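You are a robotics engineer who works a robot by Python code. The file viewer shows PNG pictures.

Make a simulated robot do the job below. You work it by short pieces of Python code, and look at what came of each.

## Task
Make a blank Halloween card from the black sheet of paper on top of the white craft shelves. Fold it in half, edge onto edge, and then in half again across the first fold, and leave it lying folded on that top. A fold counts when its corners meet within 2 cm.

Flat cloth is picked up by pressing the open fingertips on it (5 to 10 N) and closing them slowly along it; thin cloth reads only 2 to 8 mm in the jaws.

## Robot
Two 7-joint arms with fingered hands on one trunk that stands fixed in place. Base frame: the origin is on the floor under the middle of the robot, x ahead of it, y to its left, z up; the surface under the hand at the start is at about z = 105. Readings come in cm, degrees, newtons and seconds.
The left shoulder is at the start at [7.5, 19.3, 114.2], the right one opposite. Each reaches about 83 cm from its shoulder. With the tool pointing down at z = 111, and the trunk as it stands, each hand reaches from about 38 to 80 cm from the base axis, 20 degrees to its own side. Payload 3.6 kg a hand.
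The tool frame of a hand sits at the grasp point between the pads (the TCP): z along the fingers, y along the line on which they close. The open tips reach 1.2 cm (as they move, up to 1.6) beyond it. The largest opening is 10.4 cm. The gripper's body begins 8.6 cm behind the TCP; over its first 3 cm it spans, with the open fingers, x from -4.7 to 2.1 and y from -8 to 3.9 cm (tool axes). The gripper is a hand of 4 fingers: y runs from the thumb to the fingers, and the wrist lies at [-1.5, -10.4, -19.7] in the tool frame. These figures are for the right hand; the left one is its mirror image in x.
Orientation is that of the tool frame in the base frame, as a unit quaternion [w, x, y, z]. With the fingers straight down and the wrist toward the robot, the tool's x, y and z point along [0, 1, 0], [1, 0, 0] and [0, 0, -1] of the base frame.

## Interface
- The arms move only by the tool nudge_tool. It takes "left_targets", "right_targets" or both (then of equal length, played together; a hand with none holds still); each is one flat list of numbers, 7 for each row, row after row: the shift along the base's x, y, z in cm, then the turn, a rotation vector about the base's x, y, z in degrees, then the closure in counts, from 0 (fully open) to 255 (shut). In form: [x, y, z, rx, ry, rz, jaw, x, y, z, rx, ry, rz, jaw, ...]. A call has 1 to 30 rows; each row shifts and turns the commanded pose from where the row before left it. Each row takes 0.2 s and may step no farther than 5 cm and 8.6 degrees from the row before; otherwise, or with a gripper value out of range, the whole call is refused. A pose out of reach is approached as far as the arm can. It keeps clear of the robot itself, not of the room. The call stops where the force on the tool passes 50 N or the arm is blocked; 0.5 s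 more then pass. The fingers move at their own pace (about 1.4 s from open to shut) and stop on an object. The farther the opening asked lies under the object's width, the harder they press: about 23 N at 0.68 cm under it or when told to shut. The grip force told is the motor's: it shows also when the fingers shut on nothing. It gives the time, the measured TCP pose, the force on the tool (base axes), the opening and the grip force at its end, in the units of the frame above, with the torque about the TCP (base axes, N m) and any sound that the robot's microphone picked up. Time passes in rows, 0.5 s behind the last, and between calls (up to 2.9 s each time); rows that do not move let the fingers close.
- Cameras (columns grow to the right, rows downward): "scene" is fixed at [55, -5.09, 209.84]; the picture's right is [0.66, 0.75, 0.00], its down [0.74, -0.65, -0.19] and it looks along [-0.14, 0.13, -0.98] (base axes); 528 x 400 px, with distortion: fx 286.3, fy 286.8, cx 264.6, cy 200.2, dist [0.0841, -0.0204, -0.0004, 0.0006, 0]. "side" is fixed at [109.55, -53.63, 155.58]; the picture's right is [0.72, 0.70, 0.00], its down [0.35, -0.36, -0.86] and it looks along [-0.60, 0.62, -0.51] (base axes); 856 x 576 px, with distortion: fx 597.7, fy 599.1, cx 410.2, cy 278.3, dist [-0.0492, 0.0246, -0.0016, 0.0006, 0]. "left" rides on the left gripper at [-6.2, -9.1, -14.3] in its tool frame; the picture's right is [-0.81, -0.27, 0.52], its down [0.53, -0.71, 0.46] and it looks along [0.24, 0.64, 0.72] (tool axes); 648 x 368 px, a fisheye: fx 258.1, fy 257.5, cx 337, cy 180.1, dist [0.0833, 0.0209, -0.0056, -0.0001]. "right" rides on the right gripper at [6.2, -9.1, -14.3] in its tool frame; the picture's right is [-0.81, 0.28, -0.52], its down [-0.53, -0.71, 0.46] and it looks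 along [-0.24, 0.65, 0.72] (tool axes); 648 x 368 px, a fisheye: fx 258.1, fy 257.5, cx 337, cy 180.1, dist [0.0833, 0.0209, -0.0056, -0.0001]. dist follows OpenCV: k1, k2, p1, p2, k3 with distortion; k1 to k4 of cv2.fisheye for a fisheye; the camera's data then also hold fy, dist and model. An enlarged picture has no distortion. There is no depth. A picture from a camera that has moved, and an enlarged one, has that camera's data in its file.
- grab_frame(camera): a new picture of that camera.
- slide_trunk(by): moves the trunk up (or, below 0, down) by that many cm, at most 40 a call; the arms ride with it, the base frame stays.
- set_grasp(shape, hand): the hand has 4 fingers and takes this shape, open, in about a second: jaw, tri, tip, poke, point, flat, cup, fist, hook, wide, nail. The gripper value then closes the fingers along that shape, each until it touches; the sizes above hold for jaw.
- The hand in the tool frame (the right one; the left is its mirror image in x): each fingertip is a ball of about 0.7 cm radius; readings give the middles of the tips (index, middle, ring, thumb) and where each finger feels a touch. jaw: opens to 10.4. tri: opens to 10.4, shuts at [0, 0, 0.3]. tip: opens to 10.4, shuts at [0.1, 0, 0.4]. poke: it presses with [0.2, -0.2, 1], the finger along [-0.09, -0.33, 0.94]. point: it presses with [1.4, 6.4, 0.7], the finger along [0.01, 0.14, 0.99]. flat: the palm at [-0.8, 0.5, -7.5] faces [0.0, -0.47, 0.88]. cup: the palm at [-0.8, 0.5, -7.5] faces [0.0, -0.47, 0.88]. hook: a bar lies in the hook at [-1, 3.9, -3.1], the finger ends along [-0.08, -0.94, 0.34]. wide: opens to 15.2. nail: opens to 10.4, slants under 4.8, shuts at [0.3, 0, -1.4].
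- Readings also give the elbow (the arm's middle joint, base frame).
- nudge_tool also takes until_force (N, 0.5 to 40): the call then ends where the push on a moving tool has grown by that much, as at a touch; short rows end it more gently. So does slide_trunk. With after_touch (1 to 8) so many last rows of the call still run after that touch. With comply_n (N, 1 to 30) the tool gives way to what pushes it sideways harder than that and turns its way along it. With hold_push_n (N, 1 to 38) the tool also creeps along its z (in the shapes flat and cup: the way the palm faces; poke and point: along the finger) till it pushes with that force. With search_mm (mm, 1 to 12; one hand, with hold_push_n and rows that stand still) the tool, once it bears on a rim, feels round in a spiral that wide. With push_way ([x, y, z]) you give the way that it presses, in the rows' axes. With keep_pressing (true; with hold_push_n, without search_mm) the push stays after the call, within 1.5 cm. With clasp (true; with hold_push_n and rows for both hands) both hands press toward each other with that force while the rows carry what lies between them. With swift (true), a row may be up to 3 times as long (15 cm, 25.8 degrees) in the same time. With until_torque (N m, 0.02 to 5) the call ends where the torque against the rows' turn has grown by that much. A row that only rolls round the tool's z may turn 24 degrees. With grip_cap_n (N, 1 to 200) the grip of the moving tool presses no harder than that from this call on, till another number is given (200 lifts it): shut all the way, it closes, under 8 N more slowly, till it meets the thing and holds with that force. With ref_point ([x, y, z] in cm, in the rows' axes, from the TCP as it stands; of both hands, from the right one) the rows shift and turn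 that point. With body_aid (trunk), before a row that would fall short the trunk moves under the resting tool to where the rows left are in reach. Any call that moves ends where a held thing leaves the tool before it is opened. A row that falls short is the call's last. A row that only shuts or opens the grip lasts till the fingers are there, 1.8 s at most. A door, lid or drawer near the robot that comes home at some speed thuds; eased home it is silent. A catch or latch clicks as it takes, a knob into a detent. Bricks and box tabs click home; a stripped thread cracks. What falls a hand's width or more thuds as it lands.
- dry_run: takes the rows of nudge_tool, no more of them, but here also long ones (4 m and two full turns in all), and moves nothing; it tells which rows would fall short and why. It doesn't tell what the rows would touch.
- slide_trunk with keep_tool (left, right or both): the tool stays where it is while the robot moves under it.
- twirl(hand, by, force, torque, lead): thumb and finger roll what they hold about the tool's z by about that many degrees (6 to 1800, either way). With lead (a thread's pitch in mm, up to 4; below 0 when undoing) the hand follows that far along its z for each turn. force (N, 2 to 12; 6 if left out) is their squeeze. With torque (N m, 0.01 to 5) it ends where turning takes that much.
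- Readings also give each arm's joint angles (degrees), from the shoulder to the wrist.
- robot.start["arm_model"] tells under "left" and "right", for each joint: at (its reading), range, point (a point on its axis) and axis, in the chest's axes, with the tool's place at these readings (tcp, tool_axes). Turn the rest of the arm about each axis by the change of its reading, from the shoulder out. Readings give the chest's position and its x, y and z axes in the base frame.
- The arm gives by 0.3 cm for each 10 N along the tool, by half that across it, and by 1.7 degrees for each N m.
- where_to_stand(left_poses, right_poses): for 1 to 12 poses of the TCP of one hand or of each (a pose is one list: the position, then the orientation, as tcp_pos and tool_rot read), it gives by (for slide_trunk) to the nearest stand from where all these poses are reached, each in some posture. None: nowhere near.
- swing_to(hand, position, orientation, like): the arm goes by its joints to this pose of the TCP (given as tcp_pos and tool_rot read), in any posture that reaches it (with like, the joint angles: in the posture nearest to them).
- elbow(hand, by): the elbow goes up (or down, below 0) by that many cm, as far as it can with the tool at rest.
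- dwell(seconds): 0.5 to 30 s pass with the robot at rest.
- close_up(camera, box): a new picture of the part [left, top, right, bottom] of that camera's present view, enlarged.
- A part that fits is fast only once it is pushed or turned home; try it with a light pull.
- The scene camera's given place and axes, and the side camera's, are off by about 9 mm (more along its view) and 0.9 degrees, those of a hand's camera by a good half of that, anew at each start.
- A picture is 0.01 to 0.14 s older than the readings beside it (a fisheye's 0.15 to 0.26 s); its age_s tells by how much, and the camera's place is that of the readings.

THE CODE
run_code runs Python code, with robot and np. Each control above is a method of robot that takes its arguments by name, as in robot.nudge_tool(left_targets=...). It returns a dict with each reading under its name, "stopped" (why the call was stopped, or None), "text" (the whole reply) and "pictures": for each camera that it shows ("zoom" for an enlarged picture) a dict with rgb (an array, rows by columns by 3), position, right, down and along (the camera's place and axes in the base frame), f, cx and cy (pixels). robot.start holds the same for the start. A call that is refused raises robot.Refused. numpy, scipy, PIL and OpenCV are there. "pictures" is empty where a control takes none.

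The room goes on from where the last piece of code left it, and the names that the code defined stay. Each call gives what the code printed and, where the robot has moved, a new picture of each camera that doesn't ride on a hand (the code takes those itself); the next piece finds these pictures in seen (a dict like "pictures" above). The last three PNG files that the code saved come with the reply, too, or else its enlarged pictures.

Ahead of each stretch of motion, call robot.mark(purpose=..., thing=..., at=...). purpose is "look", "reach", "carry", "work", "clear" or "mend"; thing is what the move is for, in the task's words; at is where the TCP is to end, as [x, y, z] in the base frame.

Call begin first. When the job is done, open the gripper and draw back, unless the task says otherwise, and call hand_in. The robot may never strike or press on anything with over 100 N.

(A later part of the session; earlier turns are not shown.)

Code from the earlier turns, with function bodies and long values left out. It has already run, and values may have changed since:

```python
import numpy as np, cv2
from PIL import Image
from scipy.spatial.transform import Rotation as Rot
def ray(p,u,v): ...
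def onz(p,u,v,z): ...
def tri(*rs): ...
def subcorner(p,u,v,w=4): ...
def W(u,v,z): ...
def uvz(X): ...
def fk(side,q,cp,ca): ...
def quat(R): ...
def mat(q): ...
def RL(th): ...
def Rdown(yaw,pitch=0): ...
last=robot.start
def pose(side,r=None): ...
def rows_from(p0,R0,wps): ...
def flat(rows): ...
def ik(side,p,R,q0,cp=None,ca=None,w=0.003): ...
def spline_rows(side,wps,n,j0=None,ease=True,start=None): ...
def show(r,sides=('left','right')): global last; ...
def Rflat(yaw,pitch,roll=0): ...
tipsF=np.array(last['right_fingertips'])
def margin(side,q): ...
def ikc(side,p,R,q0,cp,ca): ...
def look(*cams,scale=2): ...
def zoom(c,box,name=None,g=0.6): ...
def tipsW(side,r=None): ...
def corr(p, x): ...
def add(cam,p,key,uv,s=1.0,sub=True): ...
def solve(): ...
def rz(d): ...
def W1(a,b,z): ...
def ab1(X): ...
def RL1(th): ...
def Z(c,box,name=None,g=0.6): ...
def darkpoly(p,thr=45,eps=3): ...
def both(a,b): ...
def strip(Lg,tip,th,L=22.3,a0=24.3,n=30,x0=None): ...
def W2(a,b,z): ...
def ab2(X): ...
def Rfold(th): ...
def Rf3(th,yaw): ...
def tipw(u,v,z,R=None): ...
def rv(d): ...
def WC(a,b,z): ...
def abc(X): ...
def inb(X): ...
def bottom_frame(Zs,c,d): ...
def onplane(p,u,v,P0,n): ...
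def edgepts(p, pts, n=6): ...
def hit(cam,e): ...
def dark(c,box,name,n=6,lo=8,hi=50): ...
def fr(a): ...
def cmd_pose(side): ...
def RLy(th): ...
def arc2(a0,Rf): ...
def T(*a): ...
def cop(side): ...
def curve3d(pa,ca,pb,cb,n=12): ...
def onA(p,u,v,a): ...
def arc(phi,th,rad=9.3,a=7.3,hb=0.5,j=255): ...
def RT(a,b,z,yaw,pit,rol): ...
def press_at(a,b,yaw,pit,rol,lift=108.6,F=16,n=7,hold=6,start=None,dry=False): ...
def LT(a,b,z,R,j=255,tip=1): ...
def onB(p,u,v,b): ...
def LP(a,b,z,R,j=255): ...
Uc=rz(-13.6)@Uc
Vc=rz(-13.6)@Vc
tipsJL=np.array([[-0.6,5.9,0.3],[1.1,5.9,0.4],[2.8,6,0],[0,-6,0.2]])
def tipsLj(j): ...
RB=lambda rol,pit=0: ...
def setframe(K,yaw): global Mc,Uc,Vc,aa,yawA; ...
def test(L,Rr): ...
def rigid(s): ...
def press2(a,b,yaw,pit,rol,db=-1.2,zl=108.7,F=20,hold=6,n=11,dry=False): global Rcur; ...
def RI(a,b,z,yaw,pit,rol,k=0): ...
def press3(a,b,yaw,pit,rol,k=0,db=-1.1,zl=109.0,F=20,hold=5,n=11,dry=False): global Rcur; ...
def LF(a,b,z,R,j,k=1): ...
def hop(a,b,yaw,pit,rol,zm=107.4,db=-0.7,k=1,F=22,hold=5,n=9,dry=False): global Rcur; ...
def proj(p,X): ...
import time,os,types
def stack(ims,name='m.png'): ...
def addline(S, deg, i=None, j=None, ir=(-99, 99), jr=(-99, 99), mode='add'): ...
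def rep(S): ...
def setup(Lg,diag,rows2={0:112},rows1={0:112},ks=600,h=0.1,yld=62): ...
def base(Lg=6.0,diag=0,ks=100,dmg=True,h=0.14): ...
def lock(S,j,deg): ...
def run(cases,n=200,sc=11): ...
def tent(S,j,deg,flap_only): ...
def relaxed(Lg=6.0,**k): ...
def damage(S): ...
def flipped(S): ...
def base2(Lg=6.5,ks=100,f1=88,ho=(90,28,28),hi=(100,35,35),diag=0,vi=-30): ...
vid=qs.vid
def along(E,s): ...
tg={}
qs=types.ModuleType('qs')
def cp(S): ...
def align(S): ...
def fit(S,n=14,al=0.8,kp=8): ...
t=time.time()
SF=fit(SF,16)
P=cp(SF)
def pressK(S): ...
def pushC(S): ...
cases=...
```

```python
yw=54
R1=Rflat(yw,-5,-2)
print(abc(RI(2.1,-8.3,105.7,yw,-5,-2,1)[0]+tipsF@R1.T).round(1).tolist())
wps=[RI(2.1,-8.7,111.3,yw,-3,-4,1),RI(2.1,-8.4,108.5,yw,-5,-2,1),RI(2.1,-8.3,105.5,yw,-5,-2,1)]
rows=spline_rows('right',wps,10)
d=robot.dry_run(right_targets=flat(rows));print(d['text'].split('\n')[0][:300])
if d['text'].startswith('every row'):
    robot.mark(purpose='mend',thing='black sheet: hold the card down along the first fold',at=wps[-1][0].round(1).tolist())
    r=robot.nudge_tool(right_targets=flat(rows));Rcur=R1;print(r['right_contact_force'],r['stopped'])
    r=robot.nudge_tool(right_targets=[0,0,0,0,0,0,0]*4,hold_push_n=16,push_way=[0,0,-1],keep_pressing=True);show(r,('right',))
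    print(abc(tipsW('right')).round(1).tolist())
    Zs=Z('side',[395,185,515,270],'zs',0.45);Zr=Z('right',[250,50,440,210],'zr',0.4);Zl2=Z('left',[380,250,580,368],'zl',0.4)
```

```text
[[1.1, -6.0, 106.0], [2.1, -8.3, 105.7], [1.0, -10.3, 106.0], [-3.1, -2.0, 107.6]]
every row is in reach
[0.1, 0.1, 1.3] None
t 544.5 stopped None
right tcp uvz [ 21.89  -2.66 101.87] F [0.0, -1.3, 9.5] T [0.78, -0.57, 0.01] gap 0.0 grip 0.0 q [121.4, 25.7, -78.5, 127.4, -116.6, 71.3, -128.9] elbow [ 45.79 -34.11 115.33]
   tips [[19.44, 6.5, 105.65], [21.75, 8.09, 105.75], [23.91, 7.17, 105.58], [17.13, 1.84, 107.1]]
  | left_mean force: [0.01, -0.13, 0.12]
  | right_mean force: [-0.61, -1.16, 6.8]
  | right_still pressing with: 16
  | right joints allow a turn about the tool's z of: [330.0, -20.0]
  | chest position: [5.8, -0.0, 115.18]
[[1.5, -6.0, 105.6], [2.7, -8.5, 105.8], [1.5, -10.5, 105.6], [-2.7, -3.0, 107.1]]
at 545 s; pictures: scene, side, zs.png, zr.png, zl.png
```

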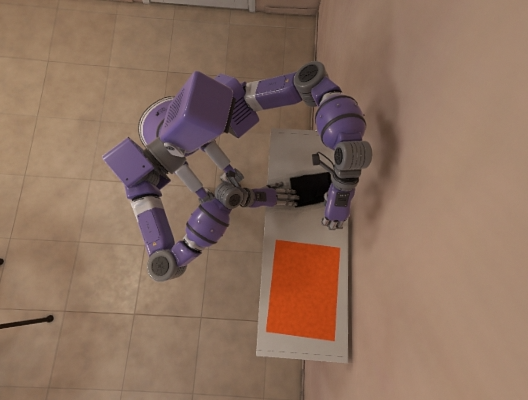

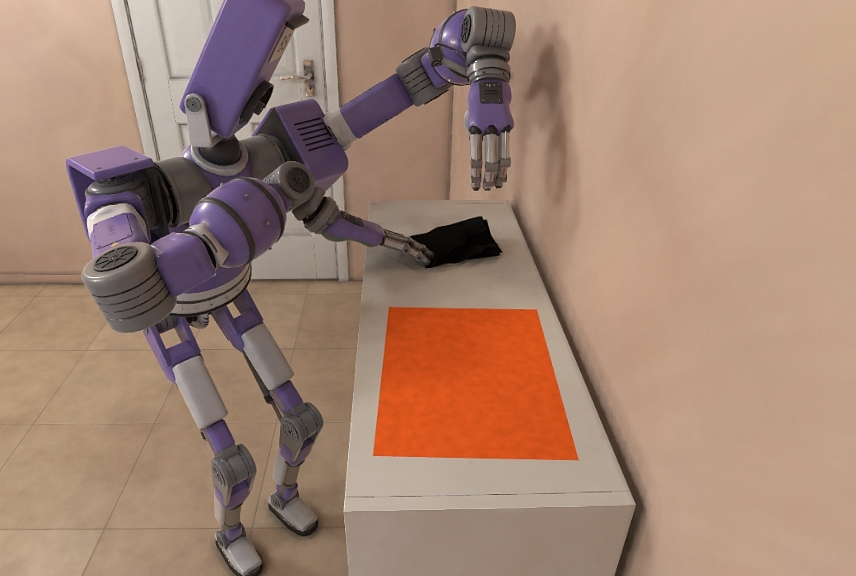

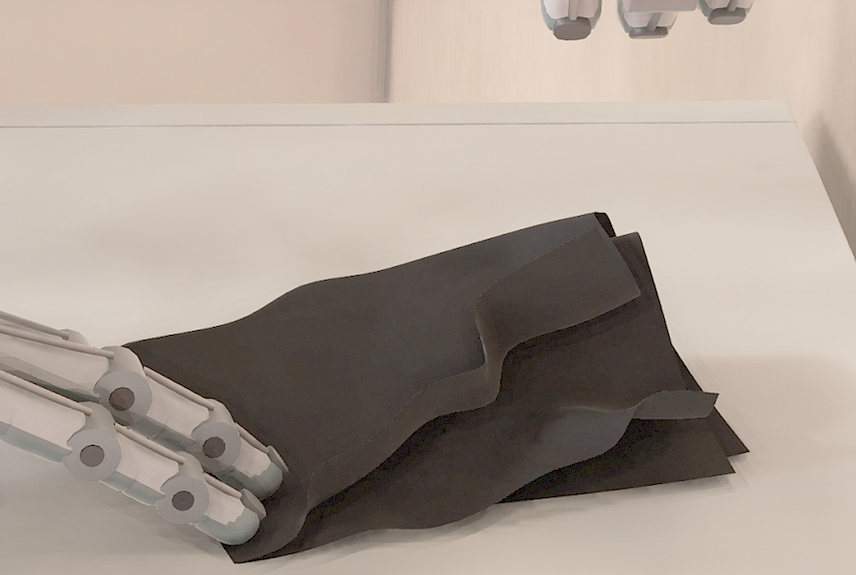

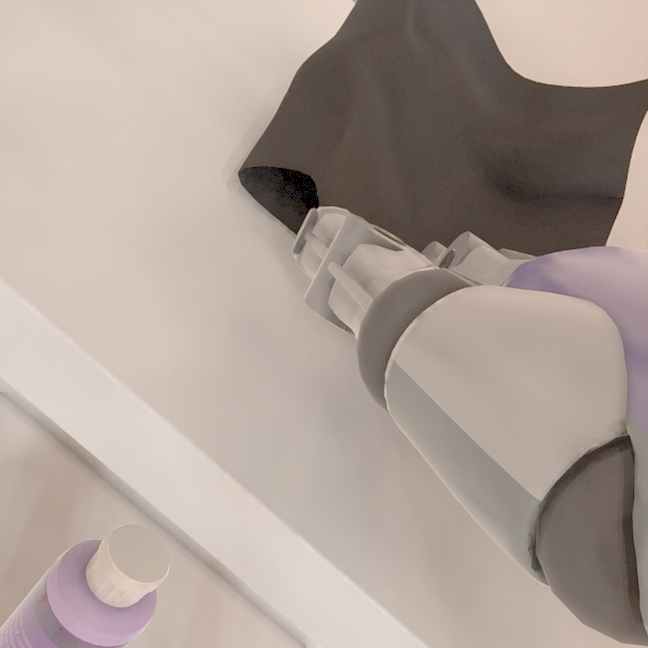

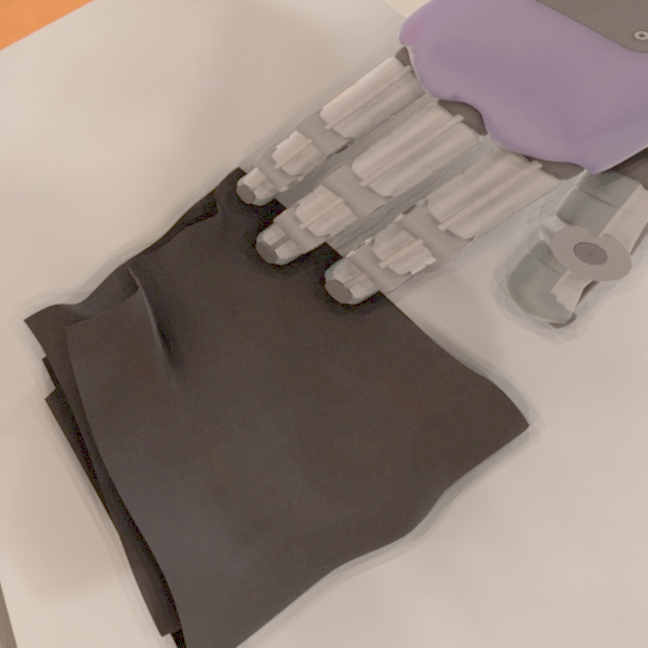

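```python
Zr=Z('right',[270,10,470,170],'zr',0.4);Zt=Z('scene',[280,160,345,215],'zt',0.4)
print('C',T((Zs,600,228),(Zl2,66,326)),'B',T((Zs,719,393),(Zl2,23,319)),'D',T((Zs,750,452),(Zl2,44,398)),'A',T((Zs,735,472),(Zl2,41,358)),'M2',T((Zs,234,562),(Zl2,238,168)))
print('K',T((Zs,122,346),(Zl2,529,426)),'Hi',T((Zs,637,233),(Zl2,162,635)))
```

```text
C ([11.0, -9.6, 112.5], [0.02, 0.02]) B ([13.8, -11.5, 108.4], [0.02, 0.02]) D ([16.0, -9.0, 105.1], [0.03, 0.03]) A ([15.0, -10.3, 105.3], [0.02, 0.02]) M2 ([1.0, -11.4, 104.9], [0.01, 0.01])
K ([0.6, -0.2, 105.7], [0.01, 0.01]) Hi ([15.1, -1.5, 108.3], [0.02, 0.02])
at 545 s; pictures: zr.png, zt.png
```

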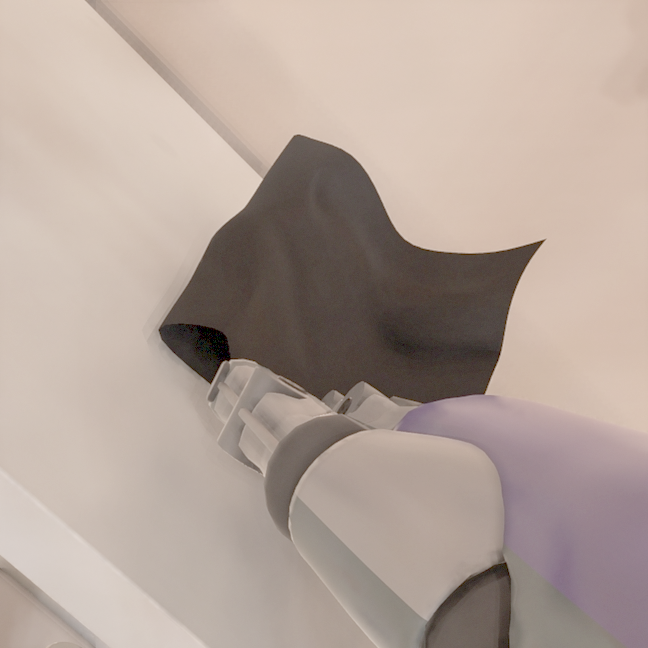

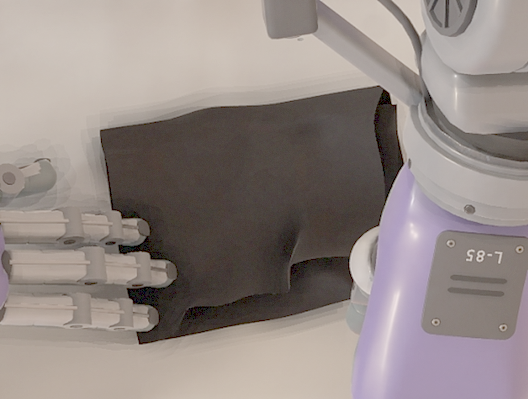

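```python
cr_=[(297,135),(320,140),(345,150),(370,185),(395,228),(420,248),(470,253),(510,250),(546,239)]
E1=curve3d(Zr,cr_,Zl2,[(66,326),(72,380),(95,450),(130,515),(160,570),(178,620),(186,648),(200,690)],13);print(E1.round(1).tolist())
E1b=curve3d(Zr,cr_[:6],Zt,[(384,215),(380,190),(377,160),(375,120),(377,98),(380,87)],8);print(E1b.round(1).tolist())
E2=curve3d(Zs,[(234,562),(270,552),(303,525),(310,475),(360,445),(400,415),(432,383),(483,365),(478,300),(530,262),(600,228)],Zl2,[(238,168),(216,190),(217,212),(170,238),(130,265),(138,290),(100,310),(66,326)],14);print(E2.round(1).tolist())
print('outer hinge',[abc(onz(Zt,u,v,z)).round(1).tolist() for (u,v),z in (((100,130),105.7),((165,120),106.5),((215,107),107),((270,102),107.5),((330,93),108),((380,86),108.5))])
print(T((Zt,380,86),(Zr,297,135)),T((Zt,380,86),(Zs,596,212),(Zr,297,135)))
print(tipsLj(60),tipsJL)
```

```text
[[14.1, -1.4, 109.1, 0.0], [13.7, -2.2, 109.6, 0.0], [13.4, -3.0, 109.9, 0.0], [13.4, -3.9, 109.8, 0.0], [13.4, -4.9, 109.6, 0.0], [13.5, -5.8, 109.4, 0.0], [13.4, -6.7, 109.3, 0.0], [13.1, -7.6, 109.4, 0.0], [12.7, -8.4, 110.0, 0.0], [12.1, -9.0, 110.6, 0.0], [11.5, -9.4, 111.3, 0.0], [11.1, -9.8, 112.0, 0.1], [10.8, -9.9, 112.7, 0.3]]
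[[14.1, -1.4, 109.1, 0.0], [13.7, -2.2, 109.6, 0.0], [13.4, -3.0, 109.9, 0.0], [13.4, -3.9, 109.8, 0.0], [13.3, -4.8, 109.6, 0.0], [13.2, -5.7, 109.4, 0.0], [13.2, -6.6, 109.3, 0.0], [13.2, -7.6, 109.4, 0.0]]
[[1.0, -11.4, 104.9, 0.0], [2.1, -11.2, 105.1, 0.0], [3.0, -10.7, 105.5, 0.0], [3.2, -10.4, 106.5, 0.0], [4.1, -10.3, 107.1, 0.0], [5.0, -10.3, 107.6, 0.0], [5.9, -10.4, 108.3, 0.0], [6.7, -10.3, 109.0, 0.0], [7.7, -10.3, 109.3, 0.0], [7.7, -10.1, 110.3, 0.0], [8.3, -9.3, 110.9, 0.0], [9.1, -9.4, 111.5, 0.0], [10.1, -9.5, 112.0, 0.0], [11.0, -9.6, 112.5, 0.0]]
outer hinge [[0.5, -0.7, 105.7], [3.8, -0.8, 106.5], [6.3, -0.6, 107.0], [9.0, -0.8, 107.5], [11.9, -0.9, 108.0], [14.3, -1.0, 108.5]]
([14.2, -1.3, 109.1], [0.1, 0.1]) ([14.1, -1.3, 109.0], [0.17, 0.17, 0.11])
[[-0.6   4.68  0.3 ]
 [ 1.1   4.68  0.4 ]
 [ 2.8   4.78  0.  ]
 [ 0.   -4.78  0.2 ]] [[-0.6  5.9  0.3]
 [ 1.1  5.9  0.4]
 [ 2.8  6.   0. ]
 [ 0.  -6.   0.2]]
at 545 s; pictures: none, as the robot has not moved
```

```python
def LTh(a,b,z,th,j,dy=0): return LF(a,b,z,rz(dy)@RLy(th),j,3)
wps=[LTh(9.6,-3.4,116.5,74,140,1),LTh(9.8,-3.0,112.0,72,130,2),LTh(10.5,-2.4,108.6,76,110,3),LTh(11.2,-1.7,106.8,84,80,3),LTh(11.4,-1.5,105.9,90,66,3)]
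for w in wps: print(abc(w[0]+tipsLj(w[2])@w[1].T).round(1).tolist(),uvz(w[0]+w[1]@np.array([1.5,-10.4,-19.7])))
rows=spline_rows('left',wps,20,j0=170)
d=robot.dry_run(left_targets=flat(rows));print(d['text'].split('\n')[0][:300])
if d['text'].startswith('every row'):
    robot.mark(purpose='mend',thing='black sheet: smooth the curled margin flat',at=wps[-1][0].round(1).tolist())
    r=robot.nudge_tool(left_targets=flat(rows),grip_cap_n=200);show(r)
    print(abc(tipsW('left')).round(1).tolist())
    Zs=Z('side',[395,185,515,270],'zs',0.45);Zr=Z('right',[270,10,470,170],'zr',0.4);Zl2=Z('left',[230,100,560,368],'zl',0.4)
```

```text
[[9.1, -9.4, 118.1], [10.8, -9.4, 118.0], [12.5, -9.3, 118.4], [9.6, -3.4, 116.5]] [  3.07  13.34 133.63]
[[9.4, -9.3, 113.9], [11.1, -9.3, 113.8], [12.8, -9.2, 114.3], [9.8, -3.0, 112.0]] [  2.27  13.18 128.75]
[[10.3, -9.6, 110.3], [12.0, -9.6, 110.2], [13.7, -9.5, 110.6], [10.5, -2.4, 108.6]] [  3.15  13.89 126.3 ]
[[11.1, -10.3, 107.6], [12.7, -10.2, 107.5], [14.4, -10.2, 107.9], [11.2, -1.7, 106.8]] [  5.45  15.14 125.96]
[[11.3, -10.7, 105.8], [13.0, -10.6, 105.7], [14.7, -10.6, 106.1], [11.4, -1.5, 105.9]] [  7.5  15.8 125.8]
every row is in reach
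t 549.8 stopped None
left tcp uvz [ 18.1   16.59 106.35] F [1.4, -0.2, 4.4] T [0.02, 0.04, 0.02] gap 8.41 grip 15.1 q [-16.1, 110.7, 60.5, 110.1, 102.2, -59.6, 9.0] elbow [-20.62  10.8  121.81]
   tips [[23.04, 17.03, 105.93], [22.46, 18.66, 105.95], [21.97, 20.31, 106.38], [13.15, 15.55, 106.02]]
right tcp uvz [ 21.97  -2.65 101.93] F [1.9, 2.8, 16.4] T [1.19, -0.98, 0.01] gap 9.62 grip 0.1 q [121.3, 26.3, -78.0, 128.2, -117.7, 70.5, -128.9] elbow [ 46.12 -33.92 114.82]
   tips [[19.5, 6.13, 105.68], [21.66, 7.61, 105.6], [23.97, 6.94, 105.93], [17.2, 1.68, 107.28]]
  | right_still pressing with: 16
  | left joints allow a turn about the tool's z of: [120.0, -140.0]
  | chest position: [5.79, -0.05, 114.78]
[[11.3, -11.2, 105.9], [13.0, -10.9, 106.0], [14.7, -10.7, 106.4], [11.4, -1.2, 106.0]]
at 550 s; pictures: scene, side, zs.png, zr.png, zl.png
```

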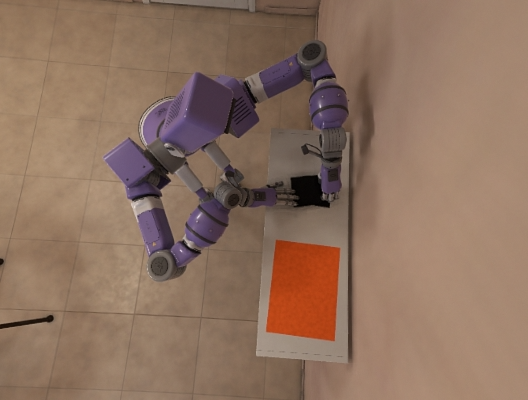

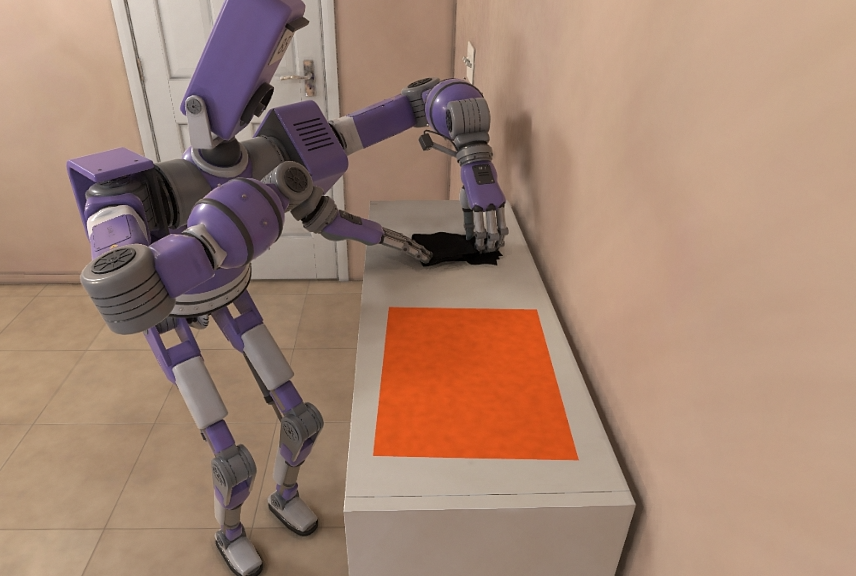

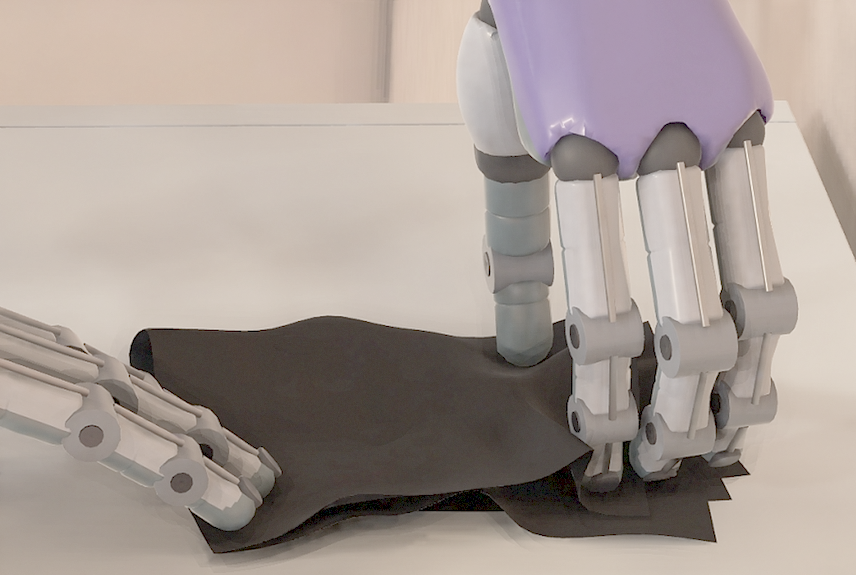

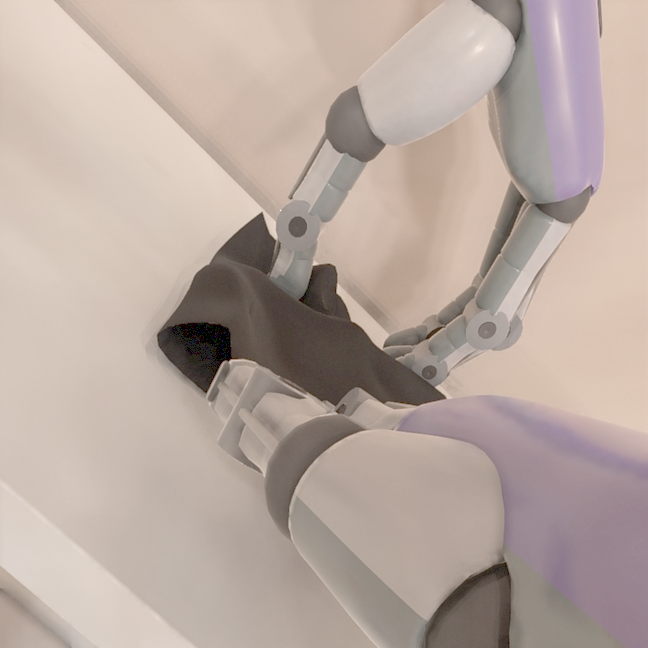

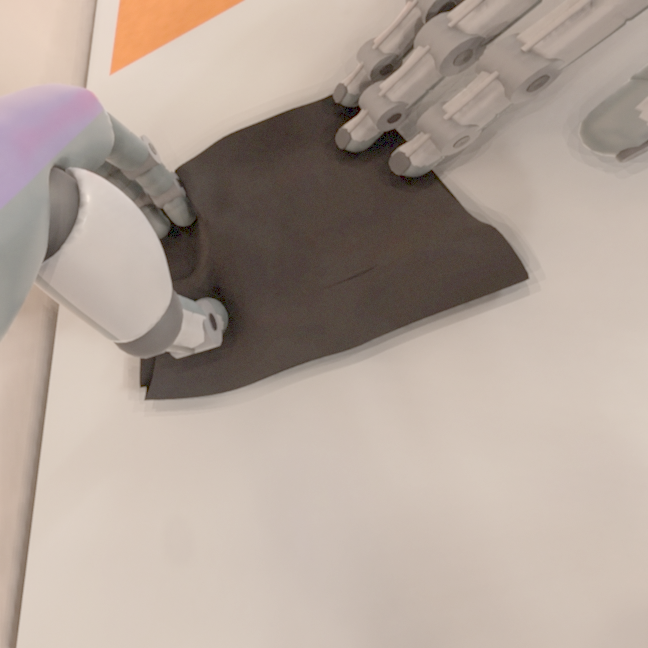

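```python
Zs2=Z('side',[458,228,508,268],'zs2',0.35);Zl3=Z('left',[300,170,420,290],'zl3',0.35);Zr2=Z('right',[335,50,420,125],'zr2',0.35)
print(last.get('left_touch'),[k for k in last if 'touch' in k])
```

```text
[None, [1.23, 1.67, 0.02], None, None] ['right_touch', 'left_touch']
at 550 s; pictures: zs2.png, zl3.png, zr2.png
```

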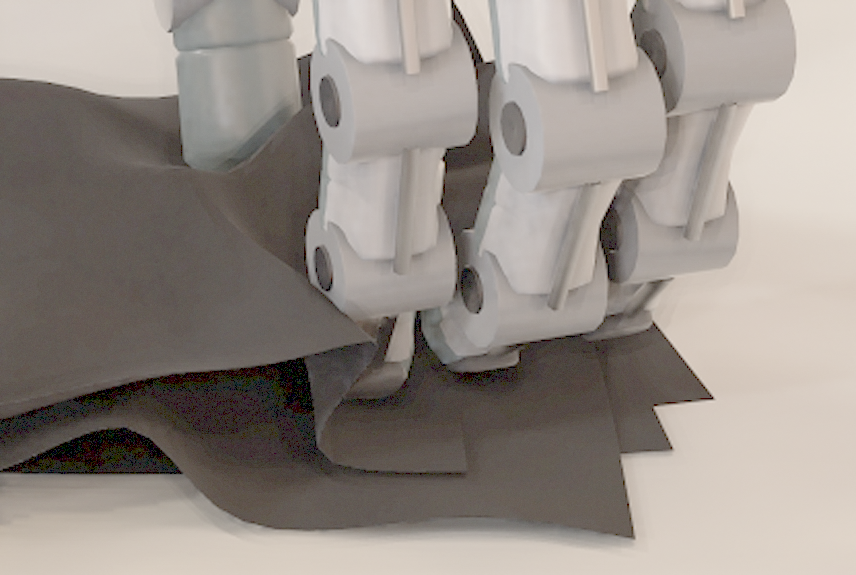

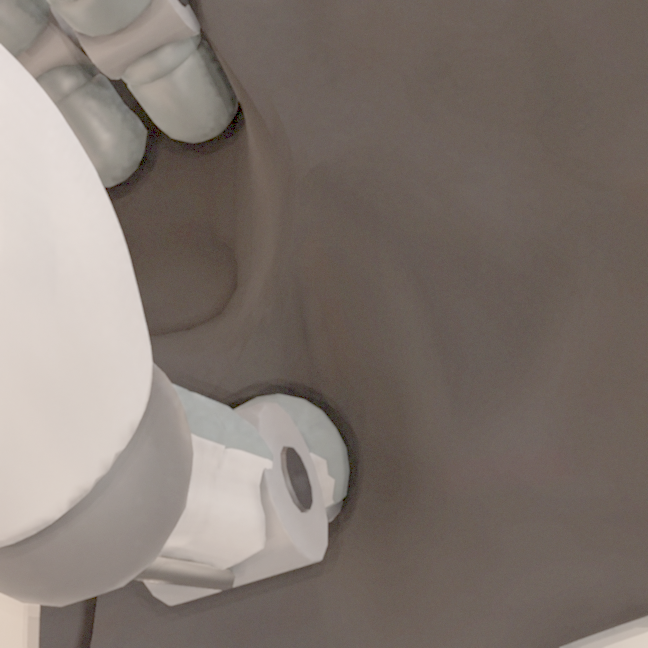

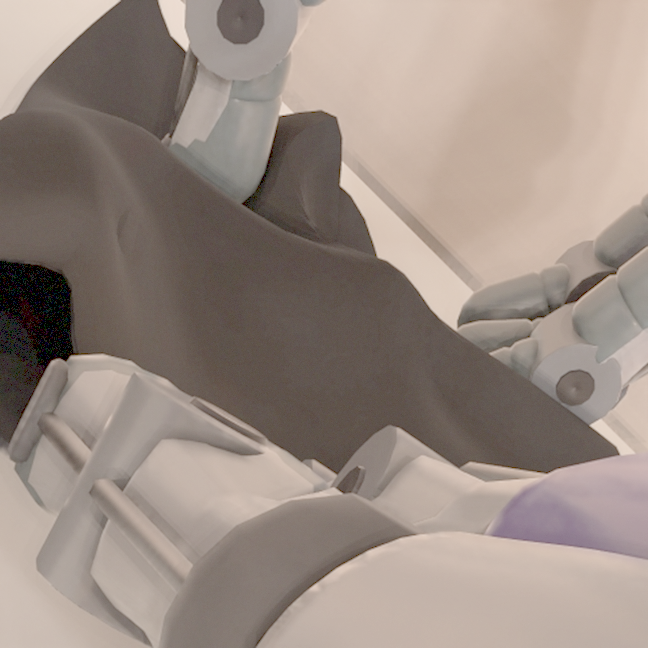

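```python
for n,(u,v,z) in dict(C=(465,472,105.35),B=(633,538,105.1),A=(672,450,105.25),D=(714,399,105.1),Cleft=(340,466,105.4)).items(): print(n,abc(onz(Zs2,u,v,z)).round(1))
print('hinge',abc(onz(Zl2,145,399,106)).round(1),abc(onz(Zl2,140,386,106)).round(1),abc(onz(Zl2,300,365,106)).round(1),abc(onz(Zl2,529,277,106)).round(1))
print('M2',abc(onz(Zs,213,553,105.2)).round(1))
print(abc(cop('left')).round(1))
```

```text
C [ 11.6 -11.9 105.4]
B [ 13.2 -13.6 105.1]
A [ 14.4 -11.8 105.2]
D [ 15.4 -10.4 105.1]
Cleft [ 10.1 -11.5 105.4]
hinge [ 15.2  -1.4 106. ] [ 15.4  -2.  106. ] [  8.3  -0.3 106. ] [  0.7  -0.2 106. ]
M2 [  0.4 -11.3 105.2]
[ 11.4  -4.9 105. ]
at 550 s; pictures: none, as the robot has not moved
```

```python
pL,RLc=pose('left');tip=tipsW('left')[0]
ax=Rot.from_matrix(RLy(104)@RLy(90).T).as_rotvec(degrees=True)
dv=4.0*Uc+0.15*Vc
rows=[list(0.0*dv)+list(ax/3)+[66]]*2+[list(dv*0.06)+list(ax/3)+[66]]+[list(dv*f)+[0,0,0,66] for f in (0.1,0.12,0.13,0.13,0.13,0.13,0.12,0.08)]
d=robot.dry_run(left_targets=flat(rows));print(d['text'].split('\n')[0][:300])
robot.mark(purpose='mend',thing='black sheet: draw the pleats out of the margin',at=(pL+dv).round(1).tolist())
r=robot.nudge_tool(left_targets=flat(rows),ref_point=[float(x) for x in tip-pL],hold_push_n=6,push_way=[0,0,-1]);show(r)
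print(abc(tipsW('left')).round(1).tolist(),last['left_touch'])
Zs=Z('side',[395,195,525,280],'zs',0.45);Zr=Z('right',[270,10,470,170],'zr',0.4);Zl2=Z('left',[230,100,560,368],'zl',0.4)
```

```text
every row is in reach
t 553.2 stopped None
left tcp uvz [ 17.58  20.35 106.77] F [-1.3, -2.7, 5.5] T [-0.14, -0.04, -0.08] gap 3.08 grip 0.4 q [-18.6, 122.0, 59.3, 92.2, 110.9, -71.2, -1.5] elbow [-15.5   11.46 124.88]
   tips [[19.8, 20.03, 105.79], [19.33, 21.85, 105.87], [18.7, 23.48, 106.39], [15.01, 19.84, 107.11]]
right tcp uvz [ 21.94  -2.52 102.09] F [2.3, 1.1, 15.8] T [1.19, -1.04, -0.07] gap 9.62 grip 0.2 q [121.3, 26.2, -78.0, 128.2, -118.0, 70.6, -128.6] elbow [ 46.12 -33.92 114.82]
   tips [[19.53, 6.36, 105.96], [21.66, 7.65, 105.82], [23.95, 7.04, 106.14], [17.17, 1.79, 107.45]]
  | right_still pressing with: 16
  | left joints allow a turn about the tool's z of: [80.0, -110.0]
  | chest position: [5.76, -0.09, 114.78]
[[14.8, -8.5, 105.8], [16.7, -8.3, 105.9], [18.4, -8.0, 106.4], [15.4, -3.7, 107.1]] [None, [1.23, 1.67, 0.02], None, None]
at 553 s; pictures: scene, side, zs.png, zr.png, zl.png
```

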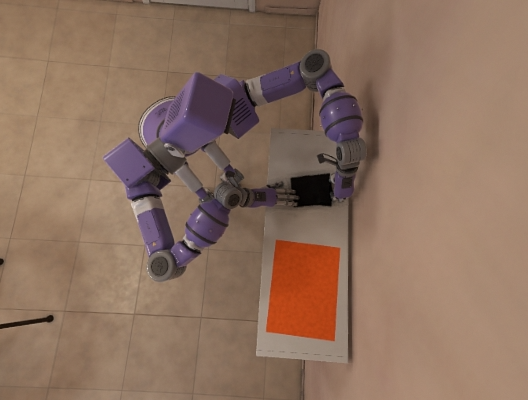

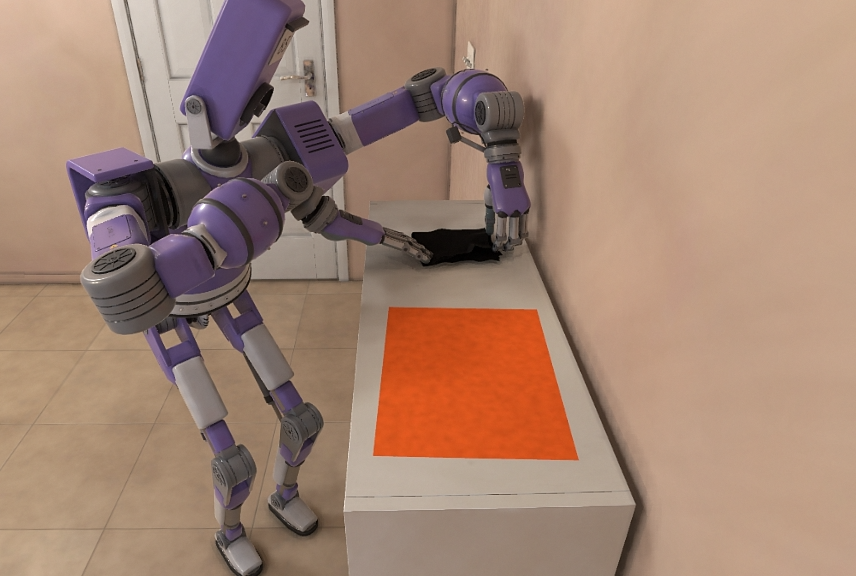

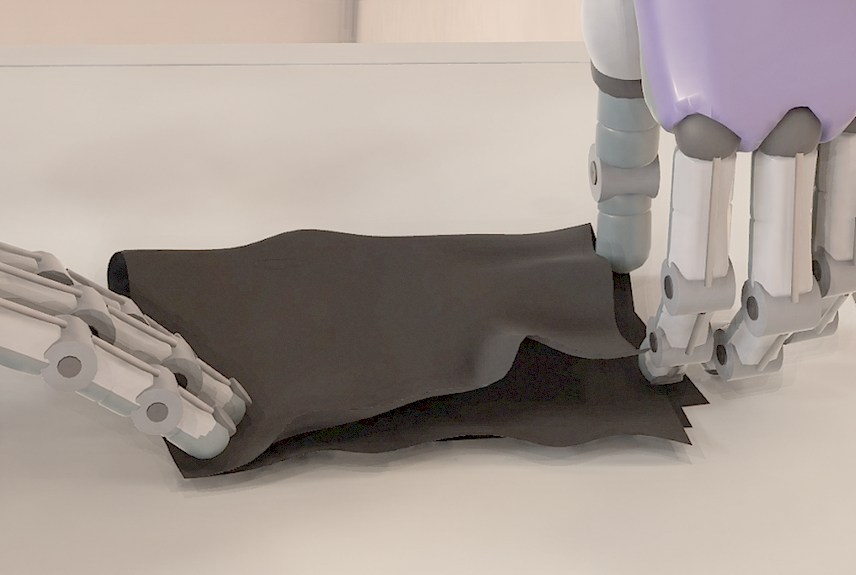

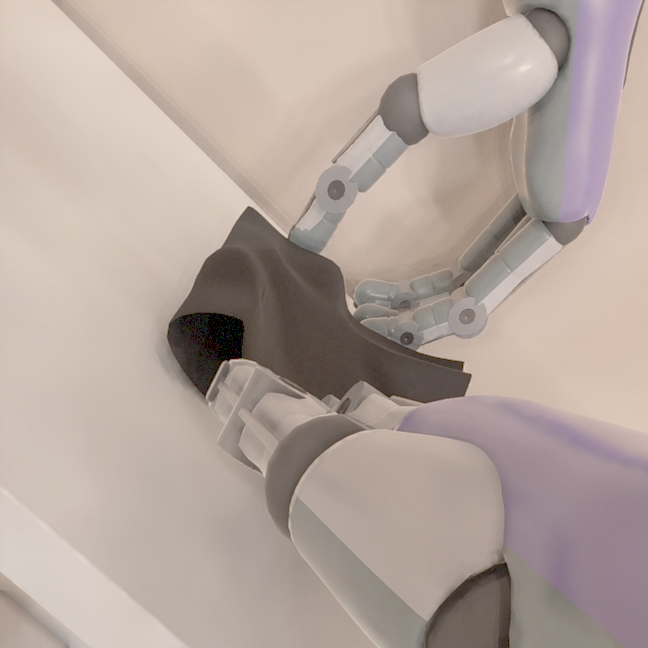

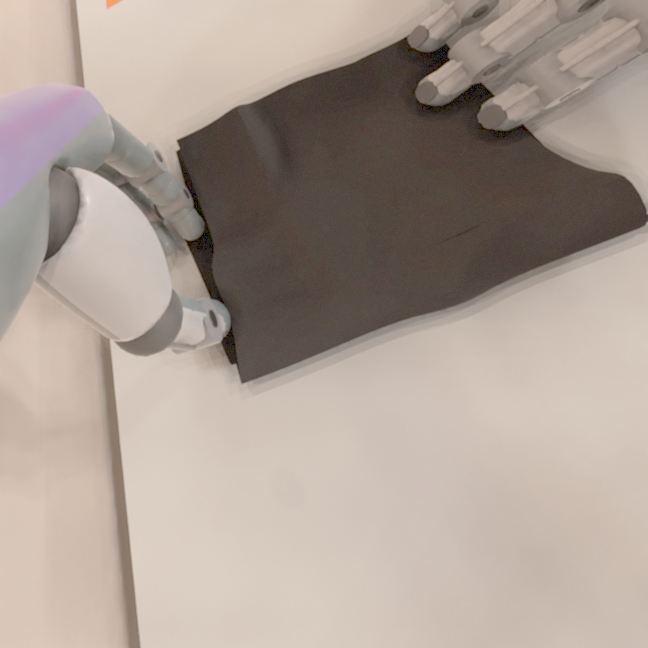

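```python
Zs2=Z('side',[462,228,512,268],'zs2',0.35);Zl3=Z('left',[300,150,420,300],'zl3',0.35);Zr2=Z('right',[335,50,440,145],'zr2',0.35)
print(r['text'][:3000])
```

```text
time: 553.2
left_tcp_pos: [52.87, 28.73, 106.77]
left_tool_rot: [-0.106, 0.863, 0.491, -0.055]
left_contact_force: [-1.3, -2.7, 5.5]
left_ft_torque: [-0.14, -0.04, -0.08]
left_finger_gap: 3.08
left_grip_force: 0.4
left_shape: jaw
left_fingertips: [[-0.78, 2.28, 0.45], [1.1, 2.18, 0.4], [2.83, 1.79, -0.02], [0.04, -2.63, 0.29]]
left_joint angles: [-18.6, 122.0, 59.3, 92.2, 110.9, -71.2, -1.5]
left_elbow: [22.53, 44.63, 124.88]
right_tcp_pos: [40.56, 8.97, 102.09]
right_tool_rot: [0.045, 0.308, 0.948, 0.067]
right_contact_force: [2.3, 1.1, 15.8]
right_still pressing with: 16
right_ft_torque: [1.19, -1.04, -0.07]
right_finger_gap: 9.62
right_grip_force: 0.2
right_shape: flat
right_fingertips: [[1.21, 9.6, -2.47], [-1.04, 10.59, -2.07], [-3.26, 9.77, -2.43], [4.01, 5.63, -4.73]]
right_joint angles: [121.3, 26.2, -78.0, 128.2, -118.0, 70.6, -128.6]
right_elbow: [37.04, -30.51, 114.82]
left joints allow a turn about the tool's z of: [80.0, -110.0]
trunk travel left (down, up): [-37.3, 16.3]
chest position: [5.76, -0.09, 114.78]
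chest axes: [[0.8638, 0.0003, -0.5039], [0.0, 1.0, 0.0006], [0.5039, -0.0005, 0.8638]]
at 553 s; pictures: zs2.png, zl3.png, zr2.png
```

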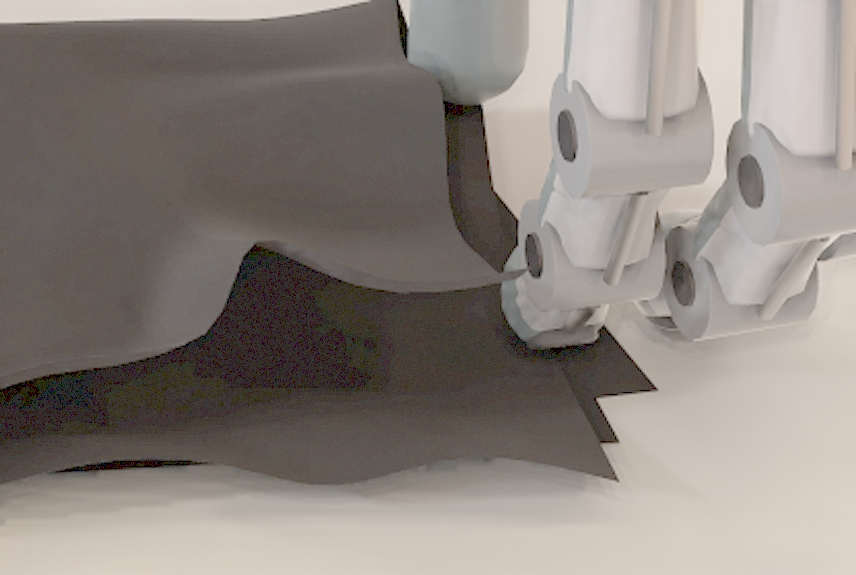

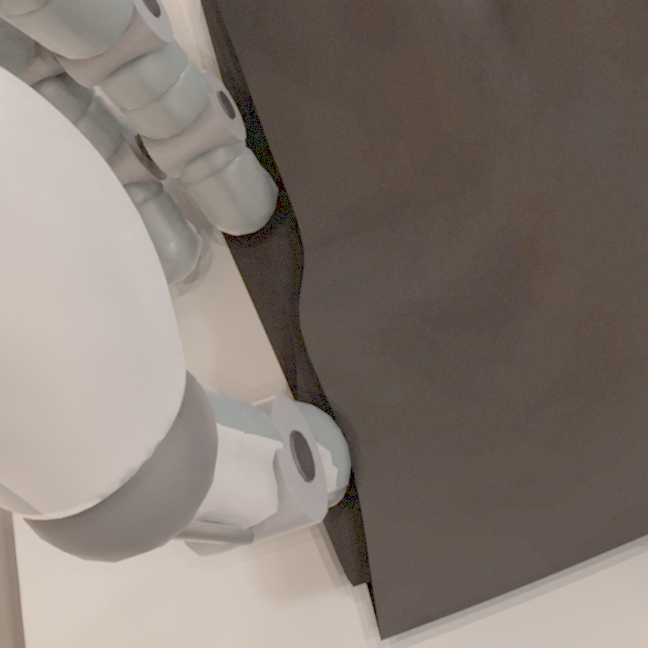

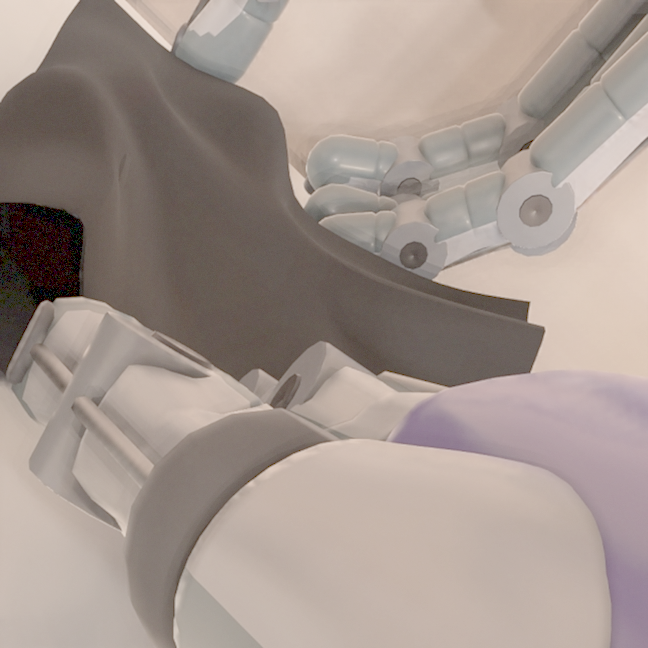

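```python
print('C',T((Zs2,527,272),(Zl2,178,140),(Zr2,529,302)),T((Zs2,527,272),(Zr2,529,302)))
print('ridge',T((Zs2,255,243),(Zr2,544,327),(Zl2,240,106)))
for n,(u,v,z) in dict(B=(620,481,105.3),A=(619,441,105.25),D=(657,389,105.1)).items(): print(n,abc(onz(Zs2,u,v,z)).round(1))
print('B',T((Zs2,620,481),(Zl2,176,152)))
E1=curve3d(Zr2,[(80,0),(130,28),(175,55),(235,85),(270,105),(287,140),(295,195),(320,228),(380,260),(450,287),(529,302)],Zl2,[(178,140),(188,172),(200,205),(213,245),(213,270),(222,300),(232,335),(241,382)],14);print(E1.round(1).tolist())
print('K',T((Zs,108,265),(Zr,168,335),(Zl2,648,216)),'Ho',T((Zs,591,224),(Zr,250,207),(Zl2,241,382)))
```

```text
C ([12.8, -12.0, 108.1], [0.15, 0.28, 0.24]) ([12.9, -12.2, 108.2], [0.08, 0.08])
ridge ([9.4, -11.3, 108.5], [0.25, 0.25, 0.33])
B [ 14.1 -12.7 105.3]
A [ 14.5 -11.6 105.2]
D [ 15.5 -10.1 105.1]
B ([13.8, -13.0, 105.5], [0.13, 0.13])
[[14.9, -1.2, 106.2, 0.0], [14.6, -2.1, 106.5, 0.0], [14.4, -2.9, 106.7, 0.0], [14.2, -3.8, 107.0, 0.0], [13.9, -4.6, 107.3, 0.0], [13.7, -5.5, 107.5, 0.0], [13.5, -6.3, 107.1, 0.0], [13.6, -7.0, 106.6, 0.0], [13.5, -7.9, 106.4, 0.0], [13.3, -8.8, 106.7, 0.0], [13.2, -9.7, 107.0, 0.0], [13.0, -10.5, 107.3, 0.0], [12.8, -11.3, 107.8, 0.0], [12.6, -11.8, 108.2, 0.2]]
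K ([0.5, -0.7, 106.3], [0.26, 0.25, 0.24]) Ho ([15.1, -1.1, 106.5], [0.15, 0.28, 0.34])
at 553 s; pictures: none, as the robot has not moved
```

```python
pc,_=cmd_pose('left');pl,Rl=pose('left');print((pc-pl).round(2))
Rs_=RLy(112)
wps=[LF(15.0,-8.8,108.0,RLy(105),160,0),LF(13.6,-9.4,110.8,RLy(108),90,0),LF(8.0,-9.9,111.0,RLy(111),30,0),LF(4.6,-10.0,109.0,Rs_,15,0),LF(4.7,-10.0,107.0,Rs_,15,0),LF(5.3,-10.0,105.9,Rs_,15,0)]
for w in wps: print(abc(w[0]+tipsLj(w[2])@w[1].T).round(1).tolist(),uvz(w[0]+w[1]@np.array([1.5,-10.4,-19.7])))
rows=spline_rows('left',wps,17,j0=170,start=(pl,Rl))
dv=9.3*Uc-1.2*Vc
fs=np.array([.5,.8,1,1,1,1,1,1,1,1,.8,.5]);fs/=fs.sum()
rows2=[list(dv*f)+[0,0,0,15] for f in fs]
d=robot.dry_run(left_targets=flat(rows+rows2));print(d['text'].split('\n')[0][:300])
if d['text'].startswith('every row'):
    robot.mark(purpose='mend',thing='black sheet: smooth the margin out to the corner',at=(wps[-1][0]+dv).round(1).tolist())
    r=robot.nudge_tool(left_targets=flat(rows),grip_cap_n=3);show(r,('left',));print(abc(tipsW('left')).round(1).tolist())
    Zs0=Z('side',[395,195,525,280],'zs0',0.45)
```

```text
[-0.03  0.15 -0.27]
[[15.0, -8.8, 108.0], [16.7, -8.8, 107.9], [18.4, -9.0, 108.3], [15.6, -3.6, 109.5]] [ 12.41  21.15 130.69]
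[[13.6, -9.4, 110.8], [15.3, -9.4, 110.7], [17.0, -9.6, 111.1], [14.2, -1.6, 113.4]] [ 13.07  19.84 134.29]
[[8.0, -9.9, 111.0], [9.7, -9.9, 110.9], [11.4, -10.1, 111.2], [8.6, 0.0, 114.9]] [ 14.56  14.41 135.29]
[[4.6, -10.0, 109.0], [6.3, -10.0, 108.9], [8.0, -10.2, 109.2], [5.2, 0.4, 113.3]] [ 15.34  11.09 133.54]
[[4.7, -10.0, 107.0], [6.4, -10.0, 106.9], [8.1, -10.2, 107.2], [5.3, 0.4, 111.3]] [ 15.32  11.19 131.54]
[[5.3, -10.0, 105.9], [7.0, -10.0, 105.8], [8.7, -10.2, 106.1], [5.9, 0.4, 110.2]] [ 15.23  11.78 130.44]
every row is in reach
t 557.2 stopped None
left tcp uvz [ 17.72  10.46 108.26] F [-1.1, -3.7, 6.7] T [-0.25, -0.23, -0.18] gap 9.53 grip 0.1 q [-13.6, 127.1, 60.0, 104.5, 114.4, -76.8, 11.7] elbow [-14.03  10.47 127.84]
   tips [[22.88, 10.66, 105.87], [22.36, 12.11, 105.89], [22.33, 14.02, 106.2], [12.41, 9.64, 110.13]]
  | right_still pressing with: 16
  | left joints allow a turn about the tool's z of: [90.0, -80.0]
  | chest position: [5.63, -0.13, 114.96]
[[5.1, -10.0, 105.9], [6.6, -9.8, 105.9], [8.5, -10.0, 106.2], [5.7, 0.5, 110.1]]
at 557 s; pictures: scene, side, zs0.png
```

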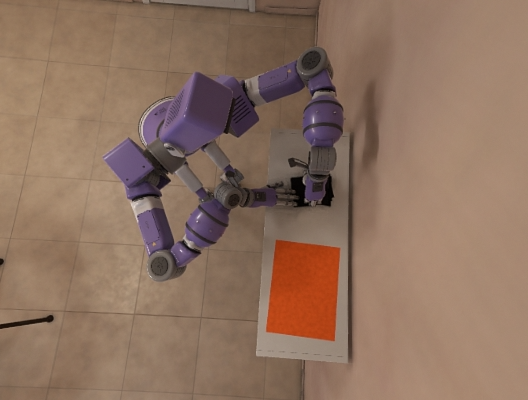

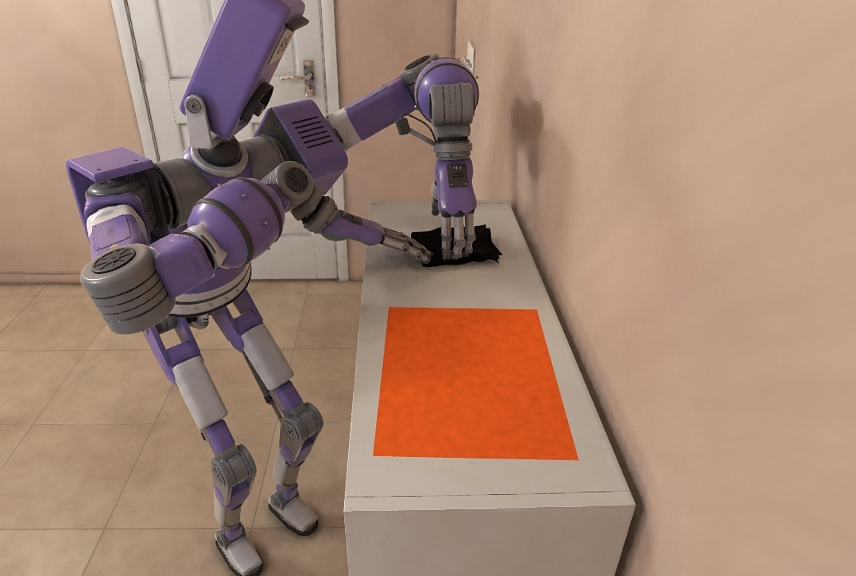

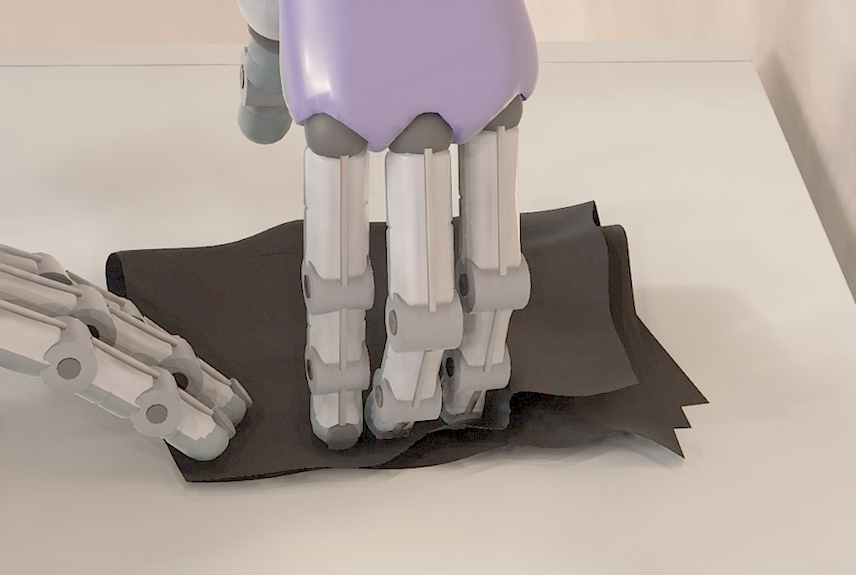

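```python
dv=8.6*Uc-1.5*Vc
rows2=[list(dv*f)+[0,0,0,15] for f in fs]
r=robot.nudge_tool(left_targets=flat(rows2),hold_push_n=5,push_way=[0,0,-1]);show(r);print(abc(tipsW('left')).round(1).tolist())
Zs=Z('side',[395,195,525,280],'zs',0.45);Zr=Z('right',[270,10,470,170],'zr',0.4);Zl2=Z('left',[230,100,560,368],'zl',0.4)
```

```text
t 560.2 stopped None
left tcp uvz [ 17.88  19.3  108.21] F [0.3, -1.4, 5.1] T [-0.16, -0.2, -0.08] gap 9.7 grip 0.0 q [-18.8, 129.1, 58.9, 85.5, 115.6, -79.0, -4.9] elbow [-11.98  11.   126.84]
   tips [[23.04, 19.5, 105.82], [22.82, 21.29, 105.8], [22.65, 23.01, 106.16], [12.65, 18.52, 110.02]]
right tcp uvz [ 21.95  -2.48 102.09] F [2.9, 1.7, 16.3] T [1.23, -0.99, -0.07] gap 9.62 grip 0.0 q [121.2, 26.2, -78.1, 128.1, -118.1, 70.6, -128.7] elbow [ 46.07 -33.89 114.93]
   tips [[19.68, 6.4, 106.0], [21.73, 7.67, 105.76], [23.97, 7.08, 106.14], [17.18, 1.84, 107.45]]
  | left_touch: [-, [0.85, 6.01, 1.24], -, -]
  | right_still pressing with: 16
  | left joints allow a turn about the tool's z of: [60.0, -90.0]
  | chest position: [5.66, -0.1, 114.95]
[[13.8, -11.6, 105.8], [15.6, -11.7, 105.8], [17.3, -11.8, 106.2], [14.5, -1.2, 110.0]]
at 560 s; pictures: scene, side, zs.png, zr.png, zl.png
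```

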